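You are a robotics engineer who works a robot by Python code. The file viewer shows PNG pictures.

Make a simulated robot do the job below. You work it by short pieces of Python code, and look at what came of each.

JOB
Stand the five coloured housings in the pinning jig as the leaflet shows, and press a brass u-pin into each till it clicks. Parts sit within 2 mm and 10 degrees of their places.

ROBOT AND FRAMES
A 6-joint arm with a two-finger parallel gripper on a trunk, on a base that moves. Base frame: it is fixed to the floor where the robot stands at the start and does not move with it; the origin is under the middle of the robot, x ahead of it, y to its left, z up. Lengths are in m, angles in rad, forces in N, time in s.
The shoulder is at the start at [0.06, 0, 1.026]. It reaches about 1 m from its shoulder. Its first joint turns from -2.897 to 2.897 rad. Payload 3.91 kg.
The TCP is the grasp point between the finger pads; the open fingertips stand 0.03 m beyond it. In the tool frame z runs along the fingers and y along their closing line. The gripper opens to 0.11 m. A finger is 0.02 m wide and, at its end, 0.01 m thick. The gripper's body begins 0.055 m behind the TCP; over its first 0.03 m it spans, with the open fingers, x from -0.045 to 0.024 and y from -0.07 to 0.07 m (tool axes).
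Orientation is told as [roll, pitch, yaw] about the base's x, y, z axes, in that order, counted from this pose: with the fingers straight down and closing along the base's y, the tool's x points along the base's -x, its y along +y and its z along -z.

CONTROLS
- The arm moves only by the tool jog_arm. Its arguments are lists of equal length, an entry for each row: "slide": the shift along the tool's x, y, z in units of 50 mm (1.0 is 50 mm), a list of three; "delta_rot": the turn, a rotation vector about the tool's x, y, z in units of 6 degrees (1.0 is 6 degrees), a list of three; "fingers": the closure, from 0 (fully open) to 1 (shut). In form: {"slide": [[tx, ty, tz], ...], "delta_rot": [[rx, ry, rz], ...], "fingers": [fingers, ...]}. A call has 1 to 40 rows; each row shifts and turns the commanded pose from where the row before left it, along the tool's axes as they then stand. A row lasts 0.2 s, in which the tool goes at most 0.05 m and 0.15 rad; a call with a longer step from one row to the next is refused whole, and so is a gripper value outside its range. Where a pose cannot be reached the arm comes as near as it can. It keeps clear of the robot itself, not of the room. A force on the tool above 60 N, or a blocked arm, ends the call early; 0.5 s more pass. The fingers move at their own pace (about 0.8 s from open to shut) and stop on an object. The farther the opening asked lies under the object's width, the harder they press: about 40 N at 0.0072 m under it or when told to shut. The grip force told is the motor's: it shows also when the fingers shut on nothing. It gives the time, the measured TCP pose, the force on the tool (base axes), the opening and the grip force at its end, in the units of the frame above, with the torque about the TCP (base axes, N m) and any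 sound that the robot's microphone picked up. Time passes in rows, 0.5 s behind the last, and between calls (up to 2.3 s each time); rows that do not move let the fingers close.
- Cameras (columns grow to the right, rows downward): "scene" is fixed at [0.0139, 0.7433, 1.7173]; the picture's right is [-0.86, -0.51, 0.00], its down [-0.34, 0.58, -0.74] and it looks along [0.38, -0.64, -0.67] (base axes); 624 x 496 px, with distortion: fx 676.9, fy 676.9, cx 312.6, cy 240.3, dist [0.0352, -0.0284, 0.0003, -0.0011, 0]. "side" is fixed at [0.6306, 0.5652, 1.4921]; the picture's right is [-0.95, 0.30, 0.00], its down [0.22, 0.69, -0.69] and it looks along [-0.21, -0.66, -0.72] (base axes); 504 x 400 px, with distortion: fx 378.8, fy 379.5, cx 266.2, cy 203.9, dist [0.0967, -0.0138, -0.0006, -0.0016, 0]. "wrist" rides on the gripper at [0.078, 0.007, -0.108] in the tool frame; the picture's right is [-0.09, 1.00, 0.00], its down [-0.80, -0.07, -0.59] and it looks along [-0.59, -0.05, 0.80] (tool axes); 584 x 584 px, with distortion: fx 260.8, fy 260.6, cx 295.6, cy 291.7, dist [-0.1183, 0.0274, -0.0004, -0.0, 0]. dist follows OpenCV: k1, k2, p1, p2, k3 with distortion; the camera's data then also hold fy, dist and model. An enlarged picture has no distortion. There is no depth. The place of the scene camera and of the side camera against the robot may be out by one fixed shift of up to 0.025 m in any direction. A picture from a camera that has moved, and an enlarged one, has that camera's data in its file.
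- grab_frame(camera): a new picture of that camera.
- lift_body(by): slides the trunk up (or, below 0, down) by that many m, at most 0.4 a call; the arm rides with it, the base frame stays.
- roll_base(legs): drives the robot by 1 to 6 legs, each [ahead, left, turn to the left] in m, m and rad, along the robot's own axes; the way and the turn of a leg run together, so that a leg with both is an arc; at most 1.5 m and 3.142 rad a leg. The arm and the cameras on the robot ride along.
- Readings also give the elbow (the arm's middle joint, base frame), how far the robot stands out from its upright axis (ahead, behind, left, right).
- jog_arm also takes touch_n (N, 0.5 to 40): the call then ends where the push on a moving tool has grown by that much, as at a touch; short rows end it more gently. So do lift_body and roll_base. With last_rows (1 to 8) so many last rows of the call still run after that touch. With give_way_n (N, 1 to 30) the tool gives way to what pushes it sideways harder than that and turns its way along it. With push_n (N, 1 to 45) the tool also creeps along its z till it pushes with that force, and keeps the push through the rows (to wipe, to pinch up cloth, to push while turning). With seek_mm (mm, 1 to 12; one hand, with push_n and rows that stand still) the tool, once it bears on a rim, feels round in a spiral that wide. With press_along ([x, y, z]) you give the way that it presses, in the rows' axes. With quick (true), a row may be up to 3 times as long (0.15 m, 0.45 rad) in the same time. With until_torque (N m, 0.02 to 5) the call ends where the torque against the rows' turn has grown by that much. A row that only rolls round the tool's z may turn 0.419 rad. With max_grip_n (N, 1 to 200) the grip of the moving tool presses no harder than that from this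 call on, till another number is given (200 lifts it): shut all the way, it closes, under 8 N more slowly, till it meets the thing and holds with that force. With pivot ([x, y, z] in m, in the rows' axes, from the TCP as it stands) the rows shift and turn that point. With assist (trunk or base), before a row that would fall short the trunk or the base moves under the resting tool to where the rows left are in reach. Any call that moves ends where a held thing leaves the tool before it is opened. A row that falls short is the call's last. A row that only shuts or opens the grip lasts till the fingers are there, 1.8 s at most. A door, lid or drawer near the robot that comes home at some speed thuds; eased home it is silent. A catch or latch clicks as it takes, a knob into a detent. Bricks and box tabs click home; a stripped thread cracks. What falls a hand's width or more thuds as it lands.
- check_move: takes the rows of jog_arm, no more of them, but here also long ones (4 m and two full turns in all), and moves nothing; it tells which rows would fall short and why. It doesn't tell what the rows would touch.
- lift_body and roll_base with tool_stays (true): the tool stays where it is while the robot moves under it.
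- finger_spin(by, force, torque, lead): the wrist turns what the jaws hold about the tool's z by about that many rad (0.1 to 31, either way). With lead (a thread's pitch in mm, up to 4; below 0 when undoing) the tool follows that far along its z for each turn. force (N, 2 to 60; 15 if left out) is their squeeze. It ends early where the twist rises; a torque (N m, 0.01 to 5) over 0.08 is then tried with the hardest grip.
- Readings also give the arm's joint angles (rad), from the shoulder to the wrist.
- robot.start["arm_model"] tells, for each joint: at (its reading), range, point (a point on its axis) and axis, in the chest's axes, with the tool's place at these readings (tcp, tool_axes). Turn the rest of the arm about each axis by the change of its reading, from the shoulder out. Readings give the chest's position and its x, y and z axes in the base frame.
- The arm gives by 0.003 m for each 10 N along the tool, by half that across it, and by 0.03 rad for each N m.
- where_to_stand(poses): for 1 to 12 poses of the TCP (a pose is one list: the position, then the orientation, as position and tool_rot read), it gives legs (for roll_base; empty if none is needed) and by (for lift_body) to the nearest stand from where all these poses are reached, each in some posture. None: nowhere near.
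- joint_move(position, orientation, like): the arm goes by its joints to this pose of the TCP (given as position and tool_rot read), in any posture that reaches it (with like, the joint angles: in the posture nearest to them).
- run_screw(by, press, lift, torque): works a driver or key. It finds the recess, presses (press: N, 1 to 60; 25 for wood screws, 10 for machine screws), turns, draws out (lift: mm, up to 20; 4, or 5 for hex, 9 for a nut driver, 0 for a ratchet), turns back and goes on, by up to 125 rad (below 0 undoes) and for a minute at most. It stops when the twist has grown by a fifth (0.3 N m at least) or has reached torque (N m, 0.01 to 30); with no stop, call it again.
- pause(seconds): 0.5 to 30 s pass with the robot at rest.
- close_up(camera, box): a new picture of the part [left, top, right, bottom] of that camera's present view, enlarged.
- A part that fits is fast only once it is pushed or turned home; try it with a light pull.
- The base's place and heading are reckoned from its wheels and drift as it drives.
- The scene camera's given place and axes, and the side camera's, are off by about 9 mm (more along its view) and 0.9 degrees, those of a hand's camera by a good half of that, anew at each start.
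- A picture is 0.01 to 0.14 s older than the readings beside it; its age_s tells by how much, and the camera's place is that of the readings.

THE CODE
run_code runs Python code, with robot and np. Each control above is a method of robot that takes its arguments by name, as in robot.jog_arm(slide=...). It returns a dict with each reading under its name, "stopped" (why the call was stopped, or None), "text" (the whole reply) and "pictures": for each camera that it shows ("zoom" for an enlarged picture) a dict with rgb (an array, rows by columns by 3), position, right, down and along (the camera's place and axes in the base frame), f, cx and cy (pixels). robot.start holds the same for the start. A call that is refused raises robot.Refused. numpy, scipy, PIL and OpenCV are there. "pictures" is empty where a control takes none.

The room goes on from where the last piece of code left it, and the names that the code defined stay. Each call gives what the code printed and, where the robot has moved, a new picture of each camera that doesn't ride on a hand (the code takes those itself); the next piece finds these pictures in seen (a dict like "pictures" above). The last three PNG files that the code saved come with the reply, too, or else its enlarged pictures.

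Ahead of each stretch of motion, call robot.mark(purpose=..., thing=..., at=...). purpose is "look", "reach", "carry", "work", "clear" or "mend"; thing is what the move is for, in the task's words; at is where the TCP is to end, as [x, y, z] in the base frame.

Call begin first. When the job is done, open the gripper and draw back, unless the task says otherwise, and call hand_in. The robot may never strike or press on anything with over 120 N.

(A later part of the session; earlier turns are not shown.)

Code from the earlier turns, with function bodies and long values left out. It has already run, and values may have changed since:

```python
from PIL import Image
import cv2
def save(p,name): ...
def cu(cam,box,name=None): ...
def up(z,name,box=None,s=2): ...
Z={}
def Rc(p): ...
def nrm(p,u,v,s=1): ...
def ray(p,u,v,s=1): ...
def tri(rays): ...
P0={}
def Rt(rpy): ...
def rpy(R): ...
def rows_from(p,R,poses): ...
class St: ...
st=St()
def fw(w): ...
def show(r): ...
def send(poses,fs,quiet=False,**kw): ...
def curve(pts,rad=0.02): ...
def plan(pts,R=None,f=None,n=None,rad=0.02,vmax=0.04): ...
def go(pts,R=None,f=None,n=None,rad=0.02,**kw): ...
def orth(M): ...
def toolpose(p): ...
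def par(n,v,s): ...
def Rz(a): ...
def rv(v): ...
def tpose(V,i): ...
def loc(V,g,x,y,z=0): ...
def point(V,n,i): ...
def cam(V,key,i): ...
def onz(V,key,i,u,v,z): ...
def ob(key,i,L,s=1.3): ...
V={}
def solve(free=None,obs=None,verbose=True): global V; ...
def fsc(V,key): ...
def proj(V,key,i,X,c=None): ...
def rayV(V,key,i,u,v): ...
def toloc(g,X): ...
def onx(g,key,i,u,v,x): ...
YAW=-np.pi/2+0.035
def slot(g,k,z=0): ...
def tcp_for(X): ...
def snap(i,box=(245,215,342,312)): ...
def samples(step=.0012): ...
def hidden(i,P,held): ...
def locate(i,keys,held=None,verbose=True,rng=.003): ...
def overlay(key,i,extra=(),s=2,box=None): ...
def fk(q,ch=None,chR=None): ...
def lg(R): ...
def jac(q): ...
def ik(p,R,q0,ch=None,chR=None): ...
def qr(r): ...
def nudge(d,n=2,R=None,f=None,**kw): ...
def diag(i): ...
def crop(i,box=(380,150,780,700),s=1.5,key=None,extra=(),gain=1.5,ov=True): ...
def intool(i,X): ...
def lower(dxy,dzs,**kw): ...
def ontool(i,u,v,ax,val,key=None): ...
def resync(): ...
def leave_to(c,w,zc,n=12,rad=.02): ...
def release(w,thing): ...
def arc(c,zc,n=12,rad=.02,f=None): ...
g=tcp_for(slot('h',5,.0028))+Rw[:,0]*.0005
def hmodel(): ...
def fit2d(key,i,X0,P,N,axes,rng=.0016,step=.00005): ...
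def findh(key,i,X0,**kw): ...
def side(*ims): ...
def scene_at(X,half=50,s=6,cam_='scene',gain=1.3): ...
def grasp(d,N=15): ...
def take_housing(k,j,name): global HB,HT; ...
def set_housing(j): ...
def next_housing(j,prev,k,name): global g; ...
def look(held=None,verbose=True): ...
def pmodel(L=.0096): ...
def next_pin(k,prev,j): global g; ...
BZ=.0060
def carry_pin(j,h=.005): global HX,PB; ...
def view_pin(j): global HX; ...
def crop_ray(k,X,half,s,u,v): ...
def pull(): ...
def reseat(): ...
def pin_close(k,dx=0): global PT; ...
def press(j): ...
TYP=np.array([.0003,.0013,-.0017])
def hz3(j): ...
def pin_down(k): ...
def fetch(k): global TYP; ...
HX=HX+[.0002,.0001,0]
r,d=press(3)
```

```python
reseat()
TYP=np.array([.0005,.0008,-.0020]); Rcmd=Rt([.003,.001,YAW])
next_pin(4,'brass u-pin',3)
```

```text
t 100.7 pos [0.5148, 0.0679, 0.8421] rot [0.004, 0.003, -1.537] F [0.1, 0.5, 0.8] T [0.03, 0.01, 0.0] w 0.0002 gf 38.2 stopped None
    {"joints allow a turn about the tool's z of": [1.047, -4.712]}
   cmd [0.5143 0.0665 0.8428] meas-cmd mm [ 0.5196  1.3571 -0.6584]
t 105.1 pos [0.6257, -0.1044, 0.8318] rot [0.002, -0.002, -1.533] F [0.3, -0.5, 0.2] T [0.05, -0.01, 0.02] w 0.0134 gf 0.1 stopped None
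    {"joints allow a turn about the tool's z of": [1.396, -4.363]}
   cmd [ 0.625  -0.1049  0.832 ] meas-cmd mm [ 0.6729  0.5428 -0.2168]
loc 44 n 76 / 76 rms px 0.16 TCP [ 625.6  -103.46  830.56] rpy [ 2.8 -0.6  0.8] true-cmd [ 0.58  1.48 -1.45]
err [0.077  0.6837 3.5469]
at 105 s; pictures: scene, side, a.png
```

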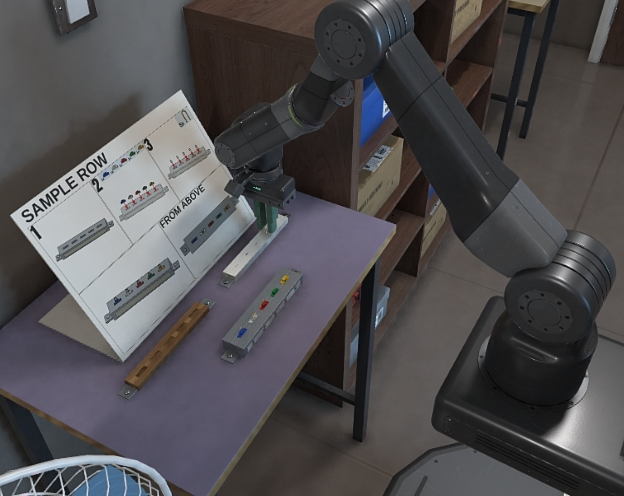

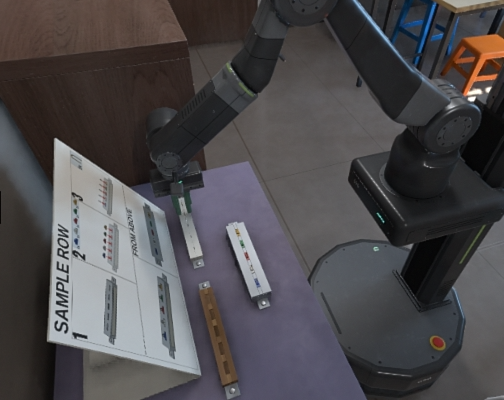

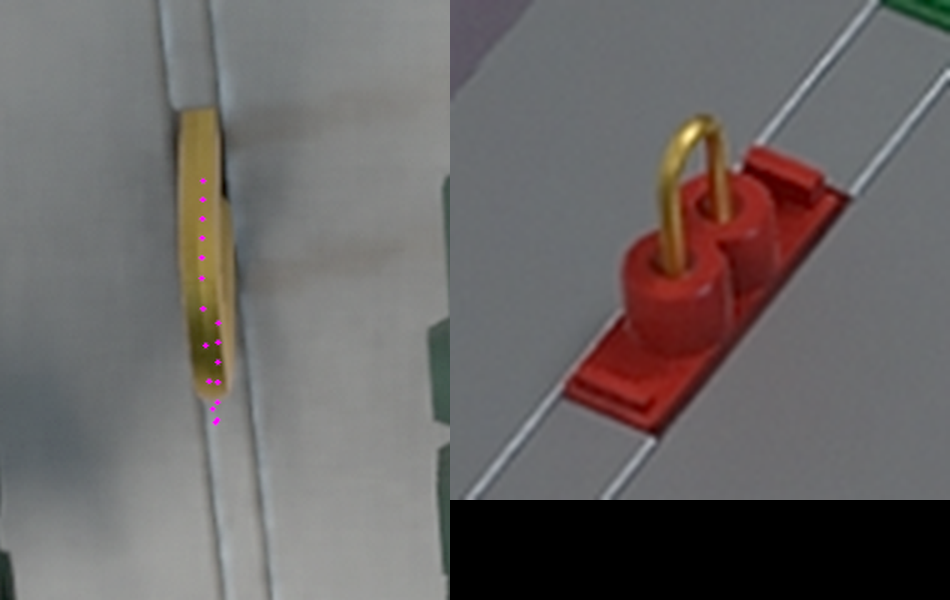

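```python
for i_,k_,uv in [(25,1,(202,135)),(32,2,(235,140)),(38,3,(177,129)),(44,4,(197,110))]:
    print(i_,toloc('p',onz(V,'w%d'%i_,i_,430+uv[0]/1.5,300+uv[1]/1.5,V['p'][2]))-[0,(3-k_)*36,0])
_samples0=samples
PEMPTY={1,2,3}
def samples(step=.0012):
    P,D,G=_samples0(step); P=list(P);D=list(D);G=list(G); Q=Rz(V['p'][3])
    for k in range(1,6):
        for yy in ([.00365,-.00375] if k in PEMPTY else [.00365]):
            for x in np.linspace(-.0004,.0004,6): P.append(loc(V,'p',x,(3-k)*.036+yy)); D.append(Q[:,0]); G.append('p')
    return np.array(P),np.array(D),np.array(G)
i=st.i
st.tp,st.tR=locate(i,['w%d%s'%(i,s) for s in ('','u','m','l','r')]); print('err',(st.tp-g)*1e3)
side(crop(i,(430,300,730,700),1.5,extra=(slot('p',4)+pmodel()@Rz(.0353).T)[::2]),crop(i,(200,0,800,1168),.6,key='w%du'%i)).save('a.png')
```

```text
25 [0.2007 3.4686 0.    ]
32 [0.0649 3.5846 0.    ]
38 [0.085  3.7067 0.    ]
44 [0.0408 4.7992 0.    ]
loc 44 n 118 / 130 rms px 0.41 TCP [ 625.66 -104.56  830.81] rpy [ 2.8 -1.1  0.9] true-cmd [ 0.63  0.38 -1.21]
err [ 0.1301 -0.4175  3.7939]
at 105 s; pictures: a.png
```

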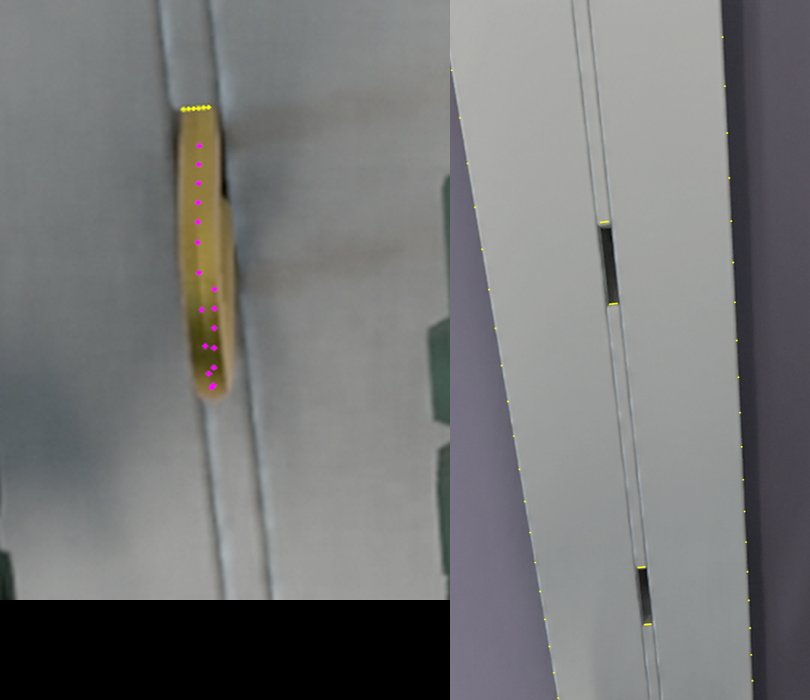

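```python
fetch(4); PEMPTY.add(4)
```

```text
t 106.0 pos [0.6261, -0.1037, 0.8273] rot [0.002, -0.002, -1.533] F [0.3, 0.2, 0.4] T [-0.03, 0.02, -0.01] w 0.0134 gf 0.0 stopped None
    {"joints allow a turn about the tool's z of": [1.396, -4.363]}
   cmd [ 0.625  -0.1047  0.8282] meas-cmd mm [ 1.0925  1.0341 -0.9228]
loc 45 n 107 / 129 rms px 0.38 TCP [ 625.51 -103.44  826.87] rpy [ 2.9 -2.1  0.9] true-cmd [ 0.51  1.29 -1.35]
err [-0.0126  0.6992 -0.1443]
t 106.5 pos [0.6257, -0.1043, 0.8278] rot [0.001, -0.002, -1.533] F [-0.6, 0.4, 0.4] T [-0.04, -0.03, 0.01] w 0.0004 gf 38.3 stopped None
    {'mean force': [0.09, -0.11, 0.23], "joints allow a turn about the tool's z of": [1.396, -4.363]}
   cmd [ 0.625  -0.1047  0.8282] meas-cmd mm [ 0.6925  0.4341 -0.4228]
loc 46 n 90 / 113 rms px 0.28 TCP [ 625.63 -104.06  826.85] rpy [2.7 0.2 0.9] true-cmd [ 0.62  0.68 -1.37]
pin top in tool [ 4.4136 -0.1655 24.2378]
t 109.4 pos [0.5153, 0.0316, 0.8494] rot [0.001, -0.004, -1.533] F [-1.9, 0.0, -0.1] T [-0.01, -0.03, 0.0] w 0.0003 gf 38.5 stopped None
    {"joints allow a turn about the tool's z of": [1.222, -4.712]}
   cmd [0.5149 0.0307 0.8511] meas-cmd mm [ 0.4121  0.9046 -1.6551]
loc 47 n 211 / 246 rms px 0.43 TCP [514.31  31.94 849.98] rpy [ 1.6 -2.3  0.4] true-cmd [-0.57  1.25 -1.07]
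housing [  0.35 -35.9    6.  ] tip-housing [-1.4566 -0.4518  4.3152]
at 109 s; pictures: scene, side, b.png, a.png
```

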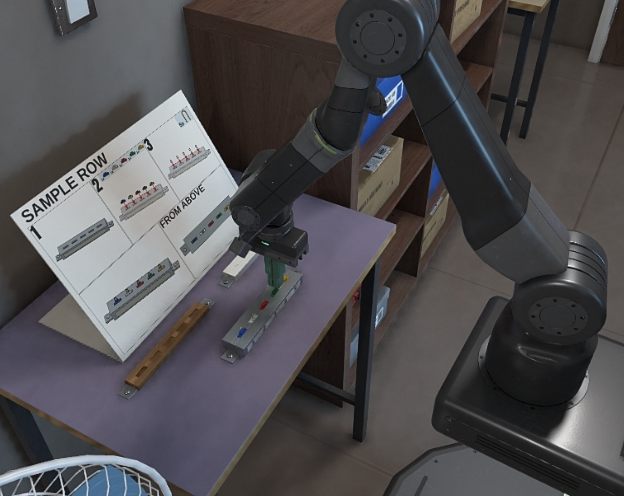

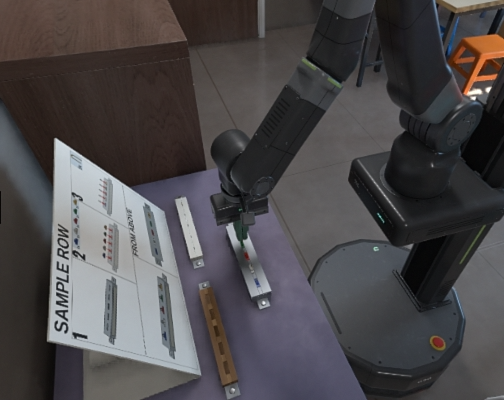

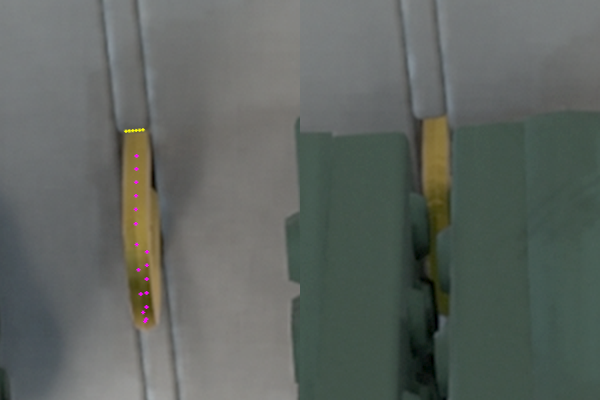

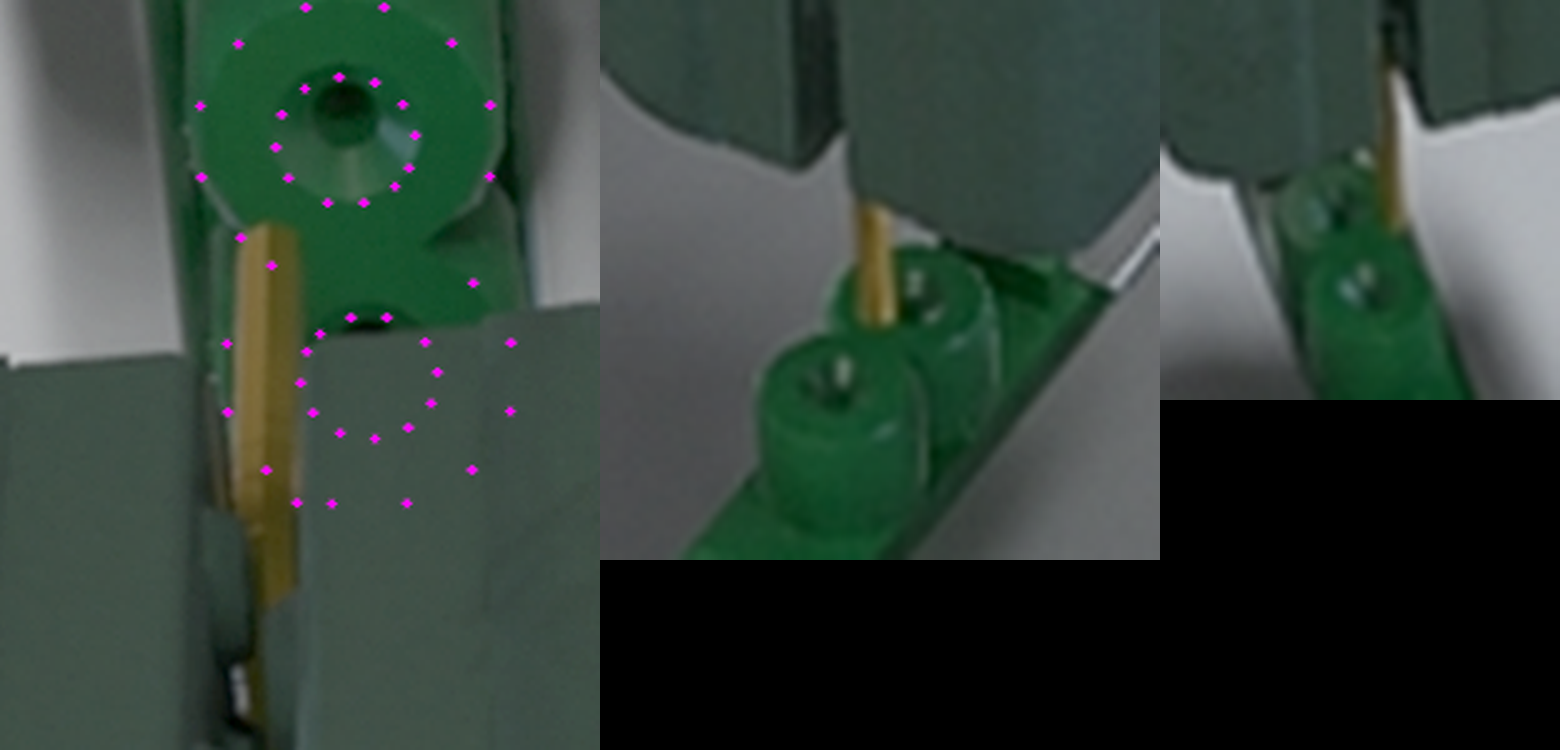

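```python
r,d=press(4)
if 'snap' in str(r.get('heard')) and d[2]<-.0042: pull()
```

```text
t 112.6 pos [0.5163, 0.0303, 0.8413] rot [0.001, -0.002, -1.533] F [-0.6, -0.9, 2.6] T [0.02, 0.04, 0.04] w 0.0003 gf 38.2 stopped stopped in row 13: the force on the tool changed by as much as was asked; the commanded pose now lies on the row's line, as far along as the tool got
    {"joints allow a turn about the tool's z of": [1.222, -4.712], 'heard': 'snap', 'stopped in row 13': "the force on the tool changed by as much as was asked; the commanded pose now lies on the row's line, as far along as the tool got"}
   cmd [0.516  0.0309 0.8381] meas-cmd mm [ 0.3225 -0.6438  3.1601]
loc 48 n 229 / 238 rms px 0.60 TCP [515.9   31.86 840.73] rpy [ 3.  -1.2  0.7] true-cmd [-0.08  0.92  2.59]
tip-slot [ 0.5238 -0.3739 -4.9328]
t 113.3 pos [0.5159, 0.0329, 0.8422] rot [0.001, -0.002, -1.533] F [-0.6, 1.2, -0.5] T [0.01, 0.02, -0.03] w 0.0003 gf 38.1 stopped None
    {"joints allow a turn about the tool's z of": [1.222, -4.712]}
   cmd [0.516  0.0309 0.8438] meas-cmd mm [-0.0775  1.9562 -1.6273]
loc 49 n 220 / 238 rms px 0.59 TCP [515.33  32.38 842.06] rpy [ 3.7 -1.1  0.7] true-cmd [-0.65  1.44 -1.77]
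rose 1.3307419467820658
at 113 s; pictures: scene, side, a.png
```

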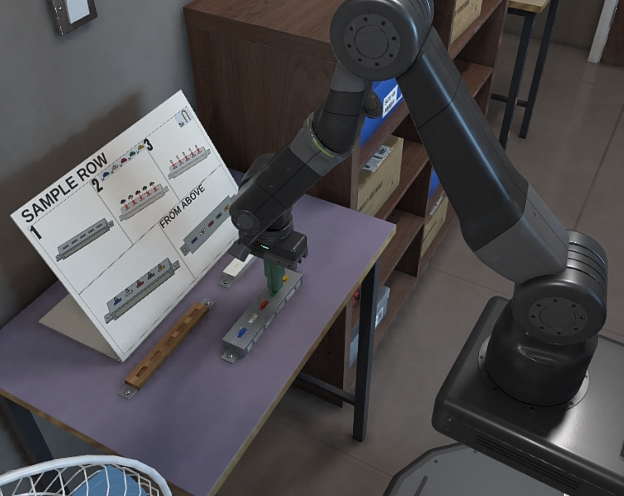

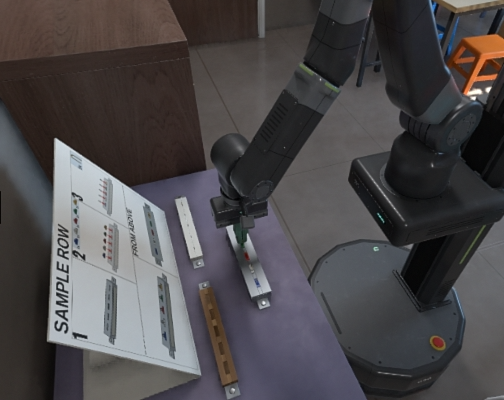

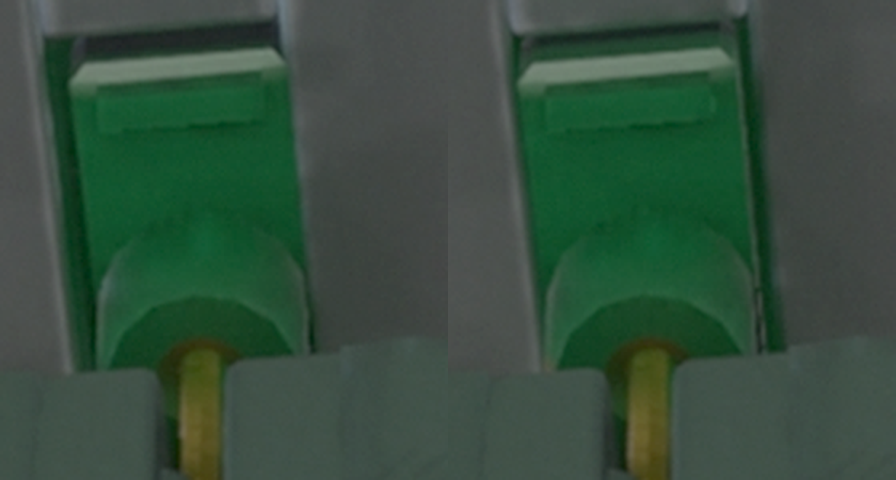

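```python
reseat()
TYP=np.array([.0005,.0006,-.0014]); Rcmd=Rt([.002,.002,YAW])
next_pin(5,'brass u-pin',4)
```

```text
t 113.8 pos [0.5168, 0.0318, 0.8407] rot [0.001, -0.004, -1.533] F [-0.5, -0.2, 2.1] T [0.01, 0.01, 0.0] w 0.0003 gf 38.5 stopped None
    {"joints allow a turn about the tool's z of": [1.222, -4.712]}
   cmd [0.516  0.0309 0.8412] meas-cmd mm [ 0.8225  0.8562 -0.5273]
t 117.8 pos [0.6271, -0.1391, 0.83] rot [0.001, -0.002, -1.534] F [-0.1, 0.4, 0.7] T [-0.01, 0.03, 0.05] w 0.0133 gf 0.1 stopped None
    {"joints allow a turn about the tool's z of": [1.571, -4.363]}
   cmd [ 0.6263 -0.1407  0.8314] meas-cmd mm [ 0.7907  1.62   -1.4168]
loc 50 n 113 / 130 rms px 0.36 TCP [ 627.02 -138.84  829.05] rpy [ 0.3 -2.2  1.2] true-cmd [ 0.71  1.88 -2.36]
err [0.2059 1.2751 2.0365]
at 118 s; pictures: scene, side, a.png
```

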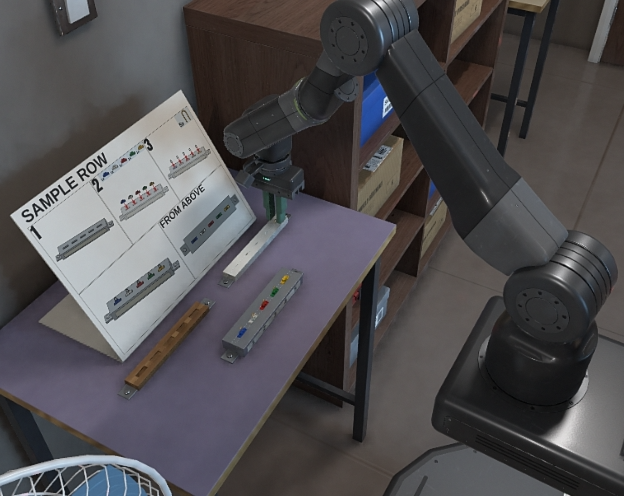

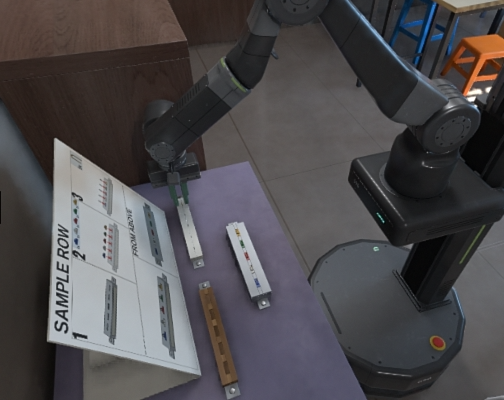

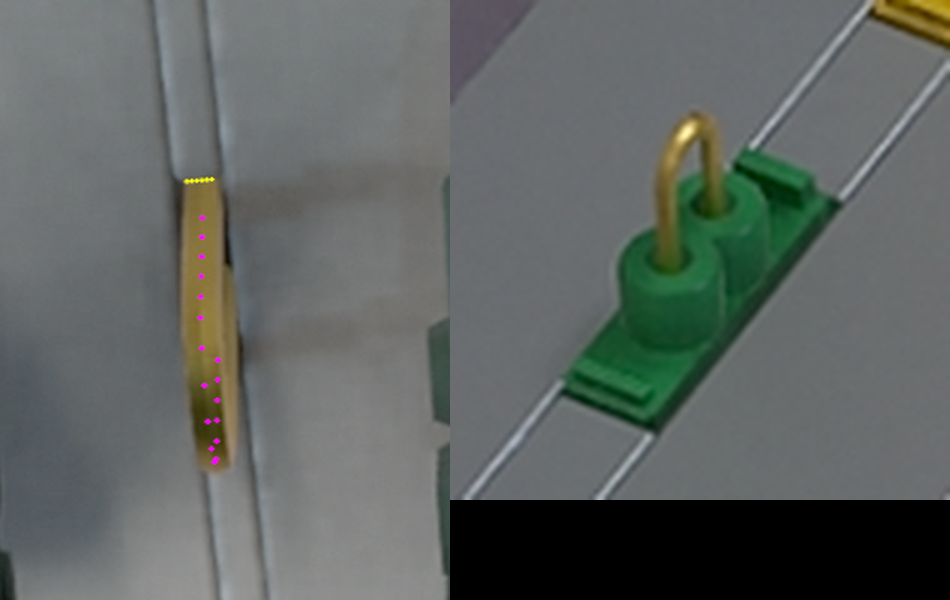

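```python
def fetch(k):
    global TYP
    e,a=pin_down(k)
    if abs(e[0]-.0001)<.0011 and abs(e[1])<.0017:
        dx=-(e[0]-.0001)*.6 if abs(e[0]-.0001)>.0005 else 0
        side(a,pin_close(k,dx)).save('b.png'); assert abs(PT[1])<.0007
        TYP=np.array([-.0002,.0015,-.0010]); carry_pin(k,.004)
    else: a.save('a.png')
fetch(5)
```

```text
t 118.5 pos [0.6274, -0.1404, 0.828] rot [0.001, -0.002, -1.534] F [0.7, 0.1, -0.2] T [-0.01, 0.03, -0.01] w 0.0133 gf 0.1 stopped None
    {"joints allow a turn about the tool's z of": [1.571, -4.363]}
   cmd [ 0.6262 -0.1414  0.8294] meas-cmd mm [ 1.1596  0.9575 -1.3803]
loc 51 n 113 / 131 rms px 0.45 TCP [ 626.98 -140.58  827.35] rpy [ 0.  -0.2  1.2] true-cmd [ 0.74  0.77 -2.03]
err [ 0.1741 -0.4645  0.3319]
t 119.1 pos [0.6277, -0.1399, 0.8282] rot [0.001, -0.002, -1.534] F [-0.2, -0.4, -0.1] T [0.02, -0.01, 0.03] w 0.0004 gf 38.8 stopped None
    {'mean force': [-0.32, -0.3, 0.17], "joints allow a turn about the tool's z of": [1.571, -4.363]}
   cmd [ 0.6262 -0.1414  0.8294] meas-cmd mm [ 1.4596  1.4575 -1.1803]
loc 52 n 101 / 113 rms px 0.34 TCP [ 627.23 -140.06  827.41] rpy [-1.3  0.7  1. ] true-cmd [ 0.99  1.3  -1.97]
pin top in tool [ 4.4379 -0.3901 24.7997]
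t 122.2 pos [0.5179, -0.004, 0.849] rot [0.001, -0.002, -1.534] F [-0.4, 0.3, -0.1] T [-0.02, -0.02, 0.02] w 0.0003 gf 37.7 stopped None
    {"joints allow a turn about the tool's z of": [1.222, -4.538]}
   cmd [ 0.517  -0.0053  0.8512] meas-cmd mm [ 0.9379  1.3065 -2.2169]
loc 53 n 247 / 280 rms px 0.52 TCP [517.53  -3.61 850.93] rpy [ 0.2 -1.2  1. ] true-cmd [ 0.56  1.69 -0.29]
housing [  0.1  -72.05   6.  ] tip-housing [0.6694 0.1933 4.7097]
at 122 s; pictures: scene, side, b.png, a.png
```

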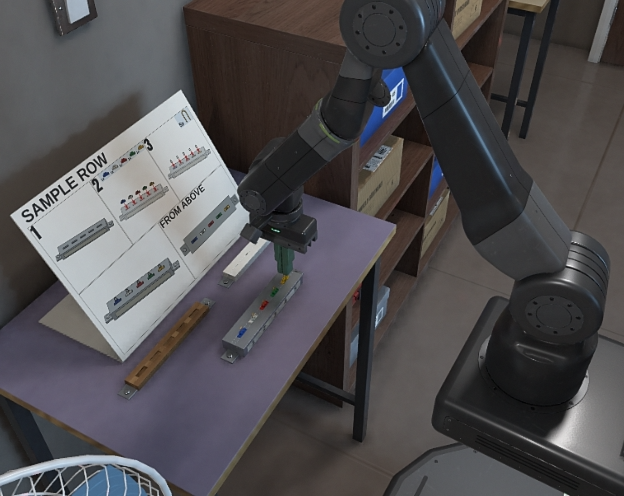

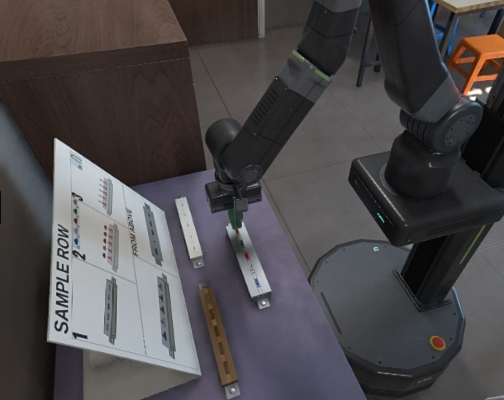

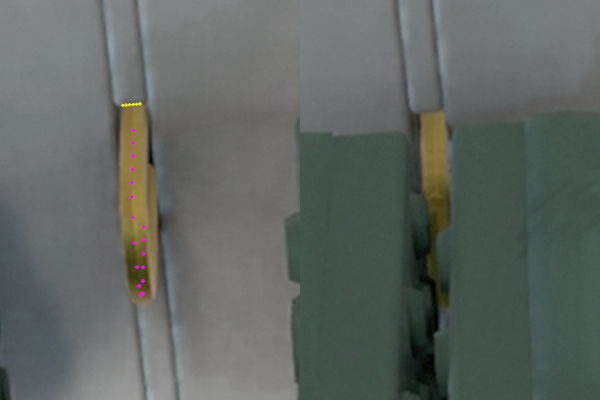

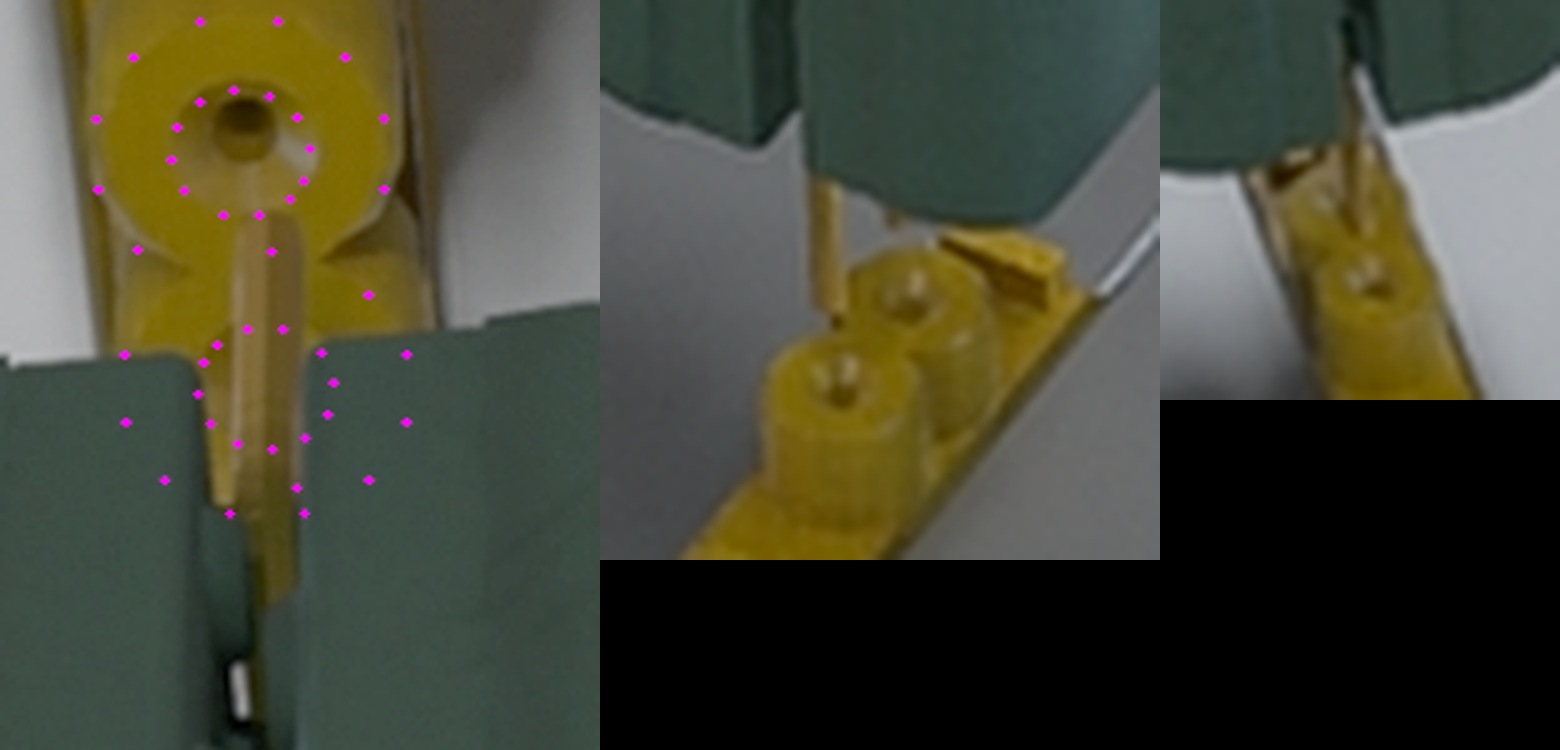

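```python
r,d=press(5)
if 'snap' in str(r.get('heard')) and d[2]<-.0042: pull()
```

```text
t 125.2 pos [0.5185, -0.0042, 0.8428] rot [0.001, -0.002, -1.534] F [0.8, 0.5, 1.2] T [-0.01, -0.04, -0.02] w 0.0003 gf 38.4 stopped stopped in row 13: the force on the tool changed by as much as was asked; the commanded pose now lies on the row's line, as far along as the tool got
    {"joints allow a turn about the tool's z of": [1.222, -4.538], 'heard': 'snap', 'stopped in row 13': "the force on the tool changed by as much as was asked; the commanded pose now lies on the row's line, as far along as the tool got"}
   cmd [ 0.5166 -0.0054  0.8379] meas-cmd mm [1.9365 1.2128 4.8927]
loc 54 n 267 / 274 rms px 0.57 TCP [516.87  -3.85 841.2 ] rpy [ 1.9 -1.3  1.6] true-cmd [0.31 1.57 3.29]
tip-slot [ 0.1804 -0.0864 -5.021 ]
t 125.8 pos [0.5165, -0.0052, 0.8433] rot [0.001, -0.002, -1.534] F [0.8, 0.7, -0.4] T [0.02, -0.02, -0.02] w 0.0003 gf 37.7 stopped None
    {"joints allow a turn about the tool's z of": [1.222, -4.538]}
   cmd [ 0.5166 -0.0054  0.8443] meas-cmd mm [-0.0635  0.2128 -1.0014]
loc 55 n 256 / 271 rms px 0.54 TCP [516.38  -4.08 842.68] rpy [ 2.  -1.9  1.1] true-cmd [-0.19  1.34 -1.62]
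rose 1.4791374873261987
at 126 s; pictures: scene, side, a.png
```

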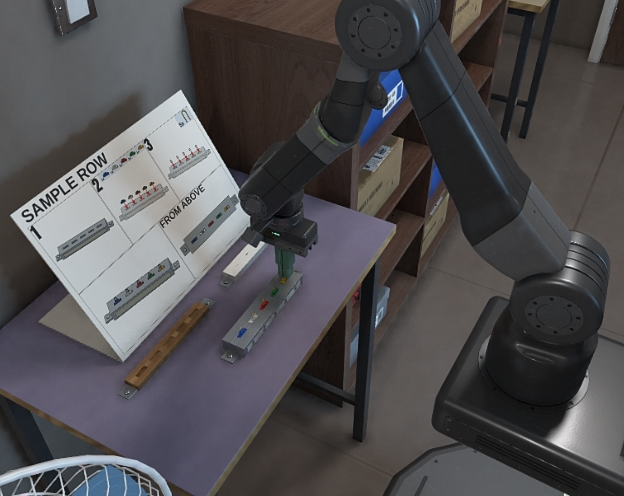

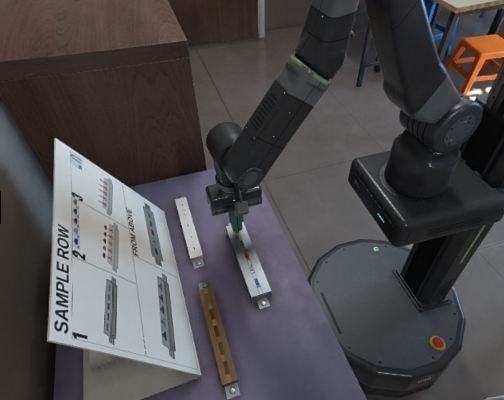

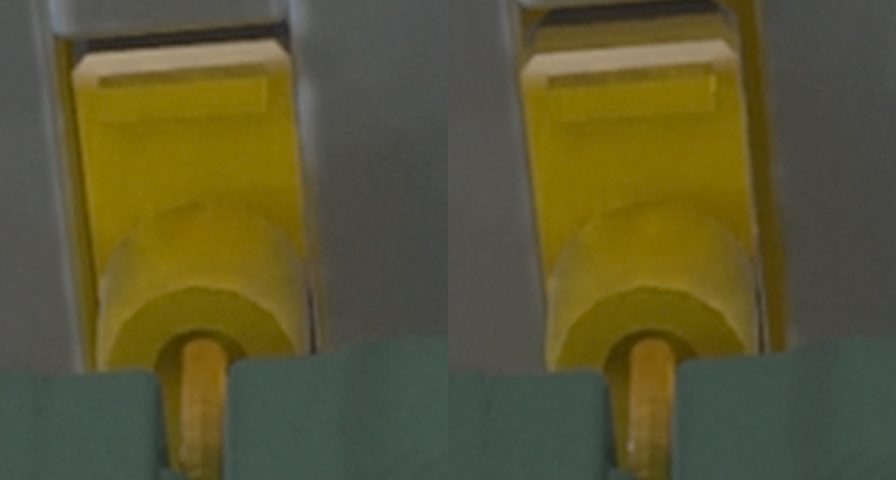

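```python
reseat(); release(.014,'brass u-pin')
end=np.array([.46,-.06,.97])
robot.mark(purpose='clear',thing='pinning jig',at=end.tolist())
poses,fs,u=plan([st.p+[0,0,.06],end],n=10,rad=.04)
r=send(poses,list(st.f*(1-np.clip((u-.15)/.75,0,1))))
for j in range(1,6): hz3(j)
side(*[scene_at(slot('j',j,.005),half=42,s=4) for j in range(1,6)]).save('a.png')
side(*[scene_at(slot('j',j,.004),half=36,s=4,cam_='side') for j in range(1,6)]).save('b.png')
up(cu('scene',[95,190,320,370]),'c.png')
```

```text
t 127.2 pos [0.5172, -0.0043, 0.8422] rot [0.001, -0.002, -1.534] F [0.2, 1.9, 2.9] T [0.05, -0.01, 0.01] w 0.0003 gf 38.5 stopped None
    {"joints allow a turn about the tool's z of": [1.222, -4.538]}
   cmd [ 0.5166 -0.0054  0.8417] meas-cmd mm [0.6365 1.1128 0.4986]
t 130.3 pos [0.4603, -0.0591, 0.9714] rot [0.001, 0.002, -1.533] F [-0.6, -0.2, -0.3] T [0.0, 0.0, 0.01] w 0.1091 gf 0.1 stopped None
    {"joints allow a turn about the tool's z of": [1.396, -4.538]}
   cmd [ 0.46 -0.06  0.97] meas-cmd mm [0.3 0.9 1.4]
   sc [-0.1 72.2  6. ]
   sd [-0.05 71.65  6.  ]
1 [-0.0209 71.8835  5.9412] [0.23 0.23]
   sc [ 0.1 35.8  6. ]
   sd [ 0.3 35.5  6. ]
2 [ 0.27   35.4662  5.7346] [0.12 0.12]
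   sc [0.3  0.55 6.  ]
   sd [0.5 0.3 6. ]
3 [0.4662 0.2319 5.7376] [0.1 0.1]
   sc [  0.05 -35.65   6.  ]
   sd [  0.9    -35.9501   6.    ]
4 [  0.7008 -36.7031   4.841 ] [0.11 0.11]
   sc [  0.  -71.6   6. ]
   sd [ -0.05 -71.55   6.  ]
5 [ -0.0405 -71.5217   6.0645] [0.02 0.02]
at 130 s; pictures: scene, side, a.png, b.png, c.png
```

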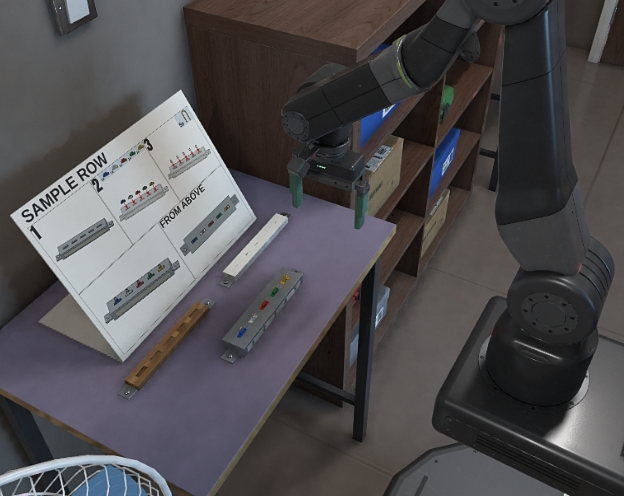

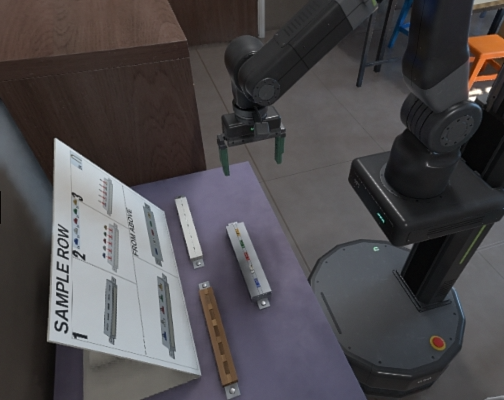

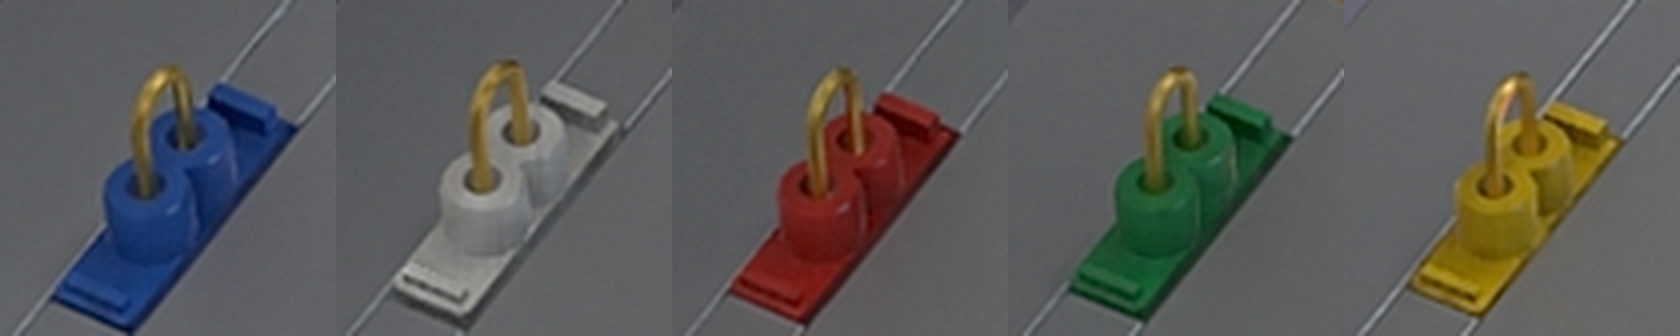

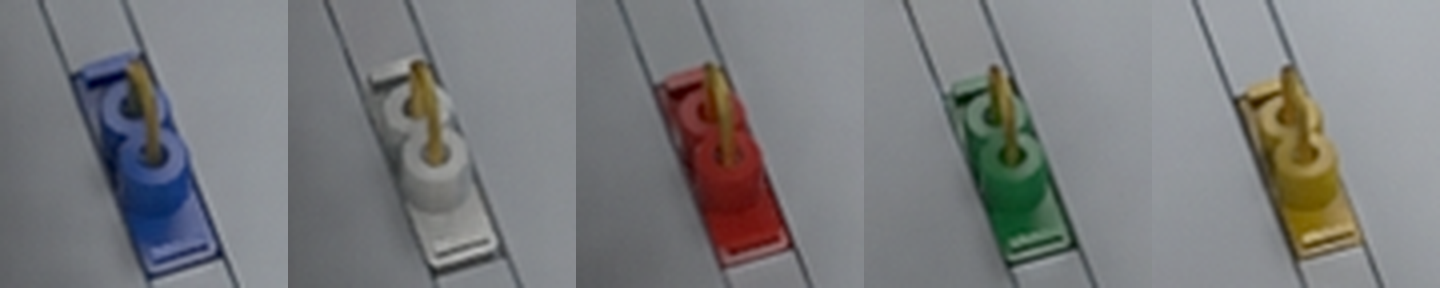

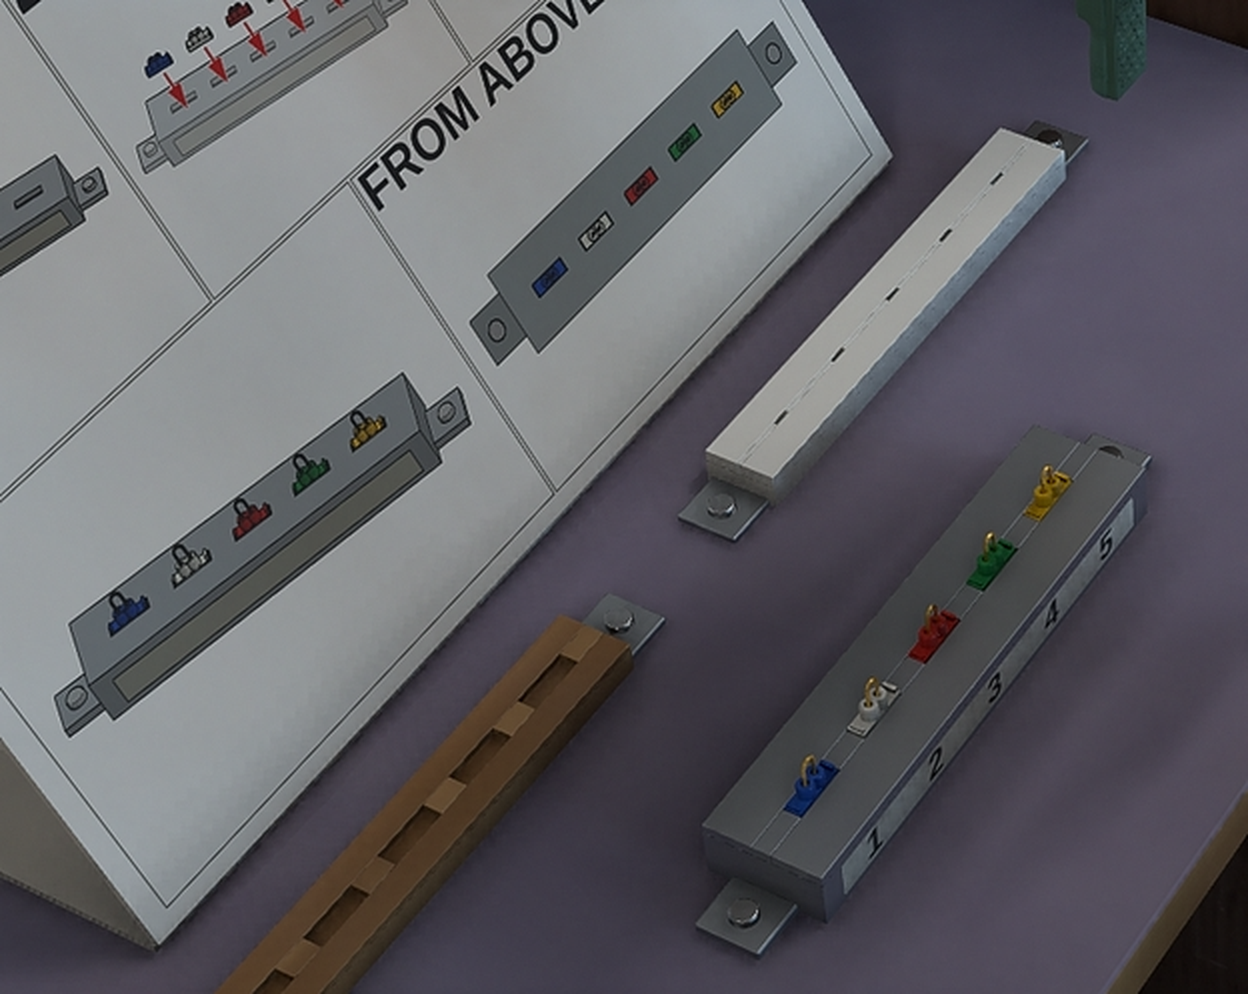

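```python
A=tri([rayV(V,'sc_h',0,198,600),rayV(V,'sd_h',0,374,640)])[0]; B=tri([rayV(V,'sc_p',0,641,152),rayV(V,'sd_p',0,263,201)])[0]
ex=(B-A)/np.linalg.norm(B-A); ey=np.array([.8134,.2959,1.0502])-P0['leaf_n']; ey-=ex*(ex@ey); ey/=np.linalg.norm(ey); nn=np.cross(ex,ey)
o,d=rayV(V,'w4r',4,1000,810); c=o+d*((A-o)@nn)/(d@nn)
gx,gy=np.meshgrid(np.linspace(-.02,.02,800),np.linspace(.02,-.02,800))
uv=(proj(V,'w4r',4,c+gx[...,None]*ex+gy[...,None]*ey)+.5)/2-.5
Image.fromarray(cv2.remap(Z['w4r']['rgb'],uv[...,0].astype('f4'),uv[...,1].astype('f4'),cv2.INTER_CUBIC)).save('a.png')
```

```text
at 130 s; pictures: a.png
```

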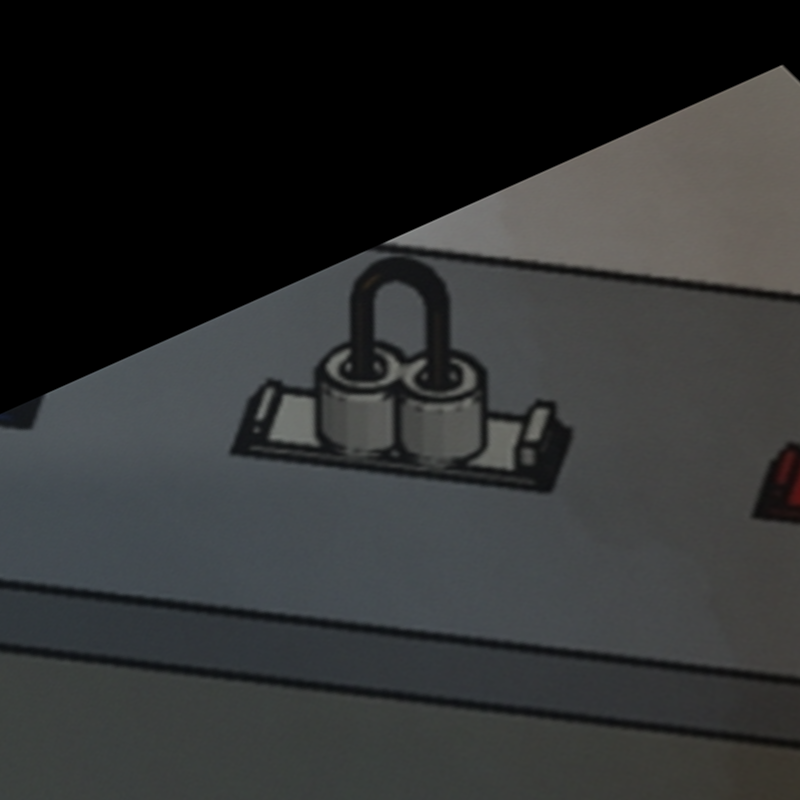

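Request:
hand_in()

```text
Handed in.
```

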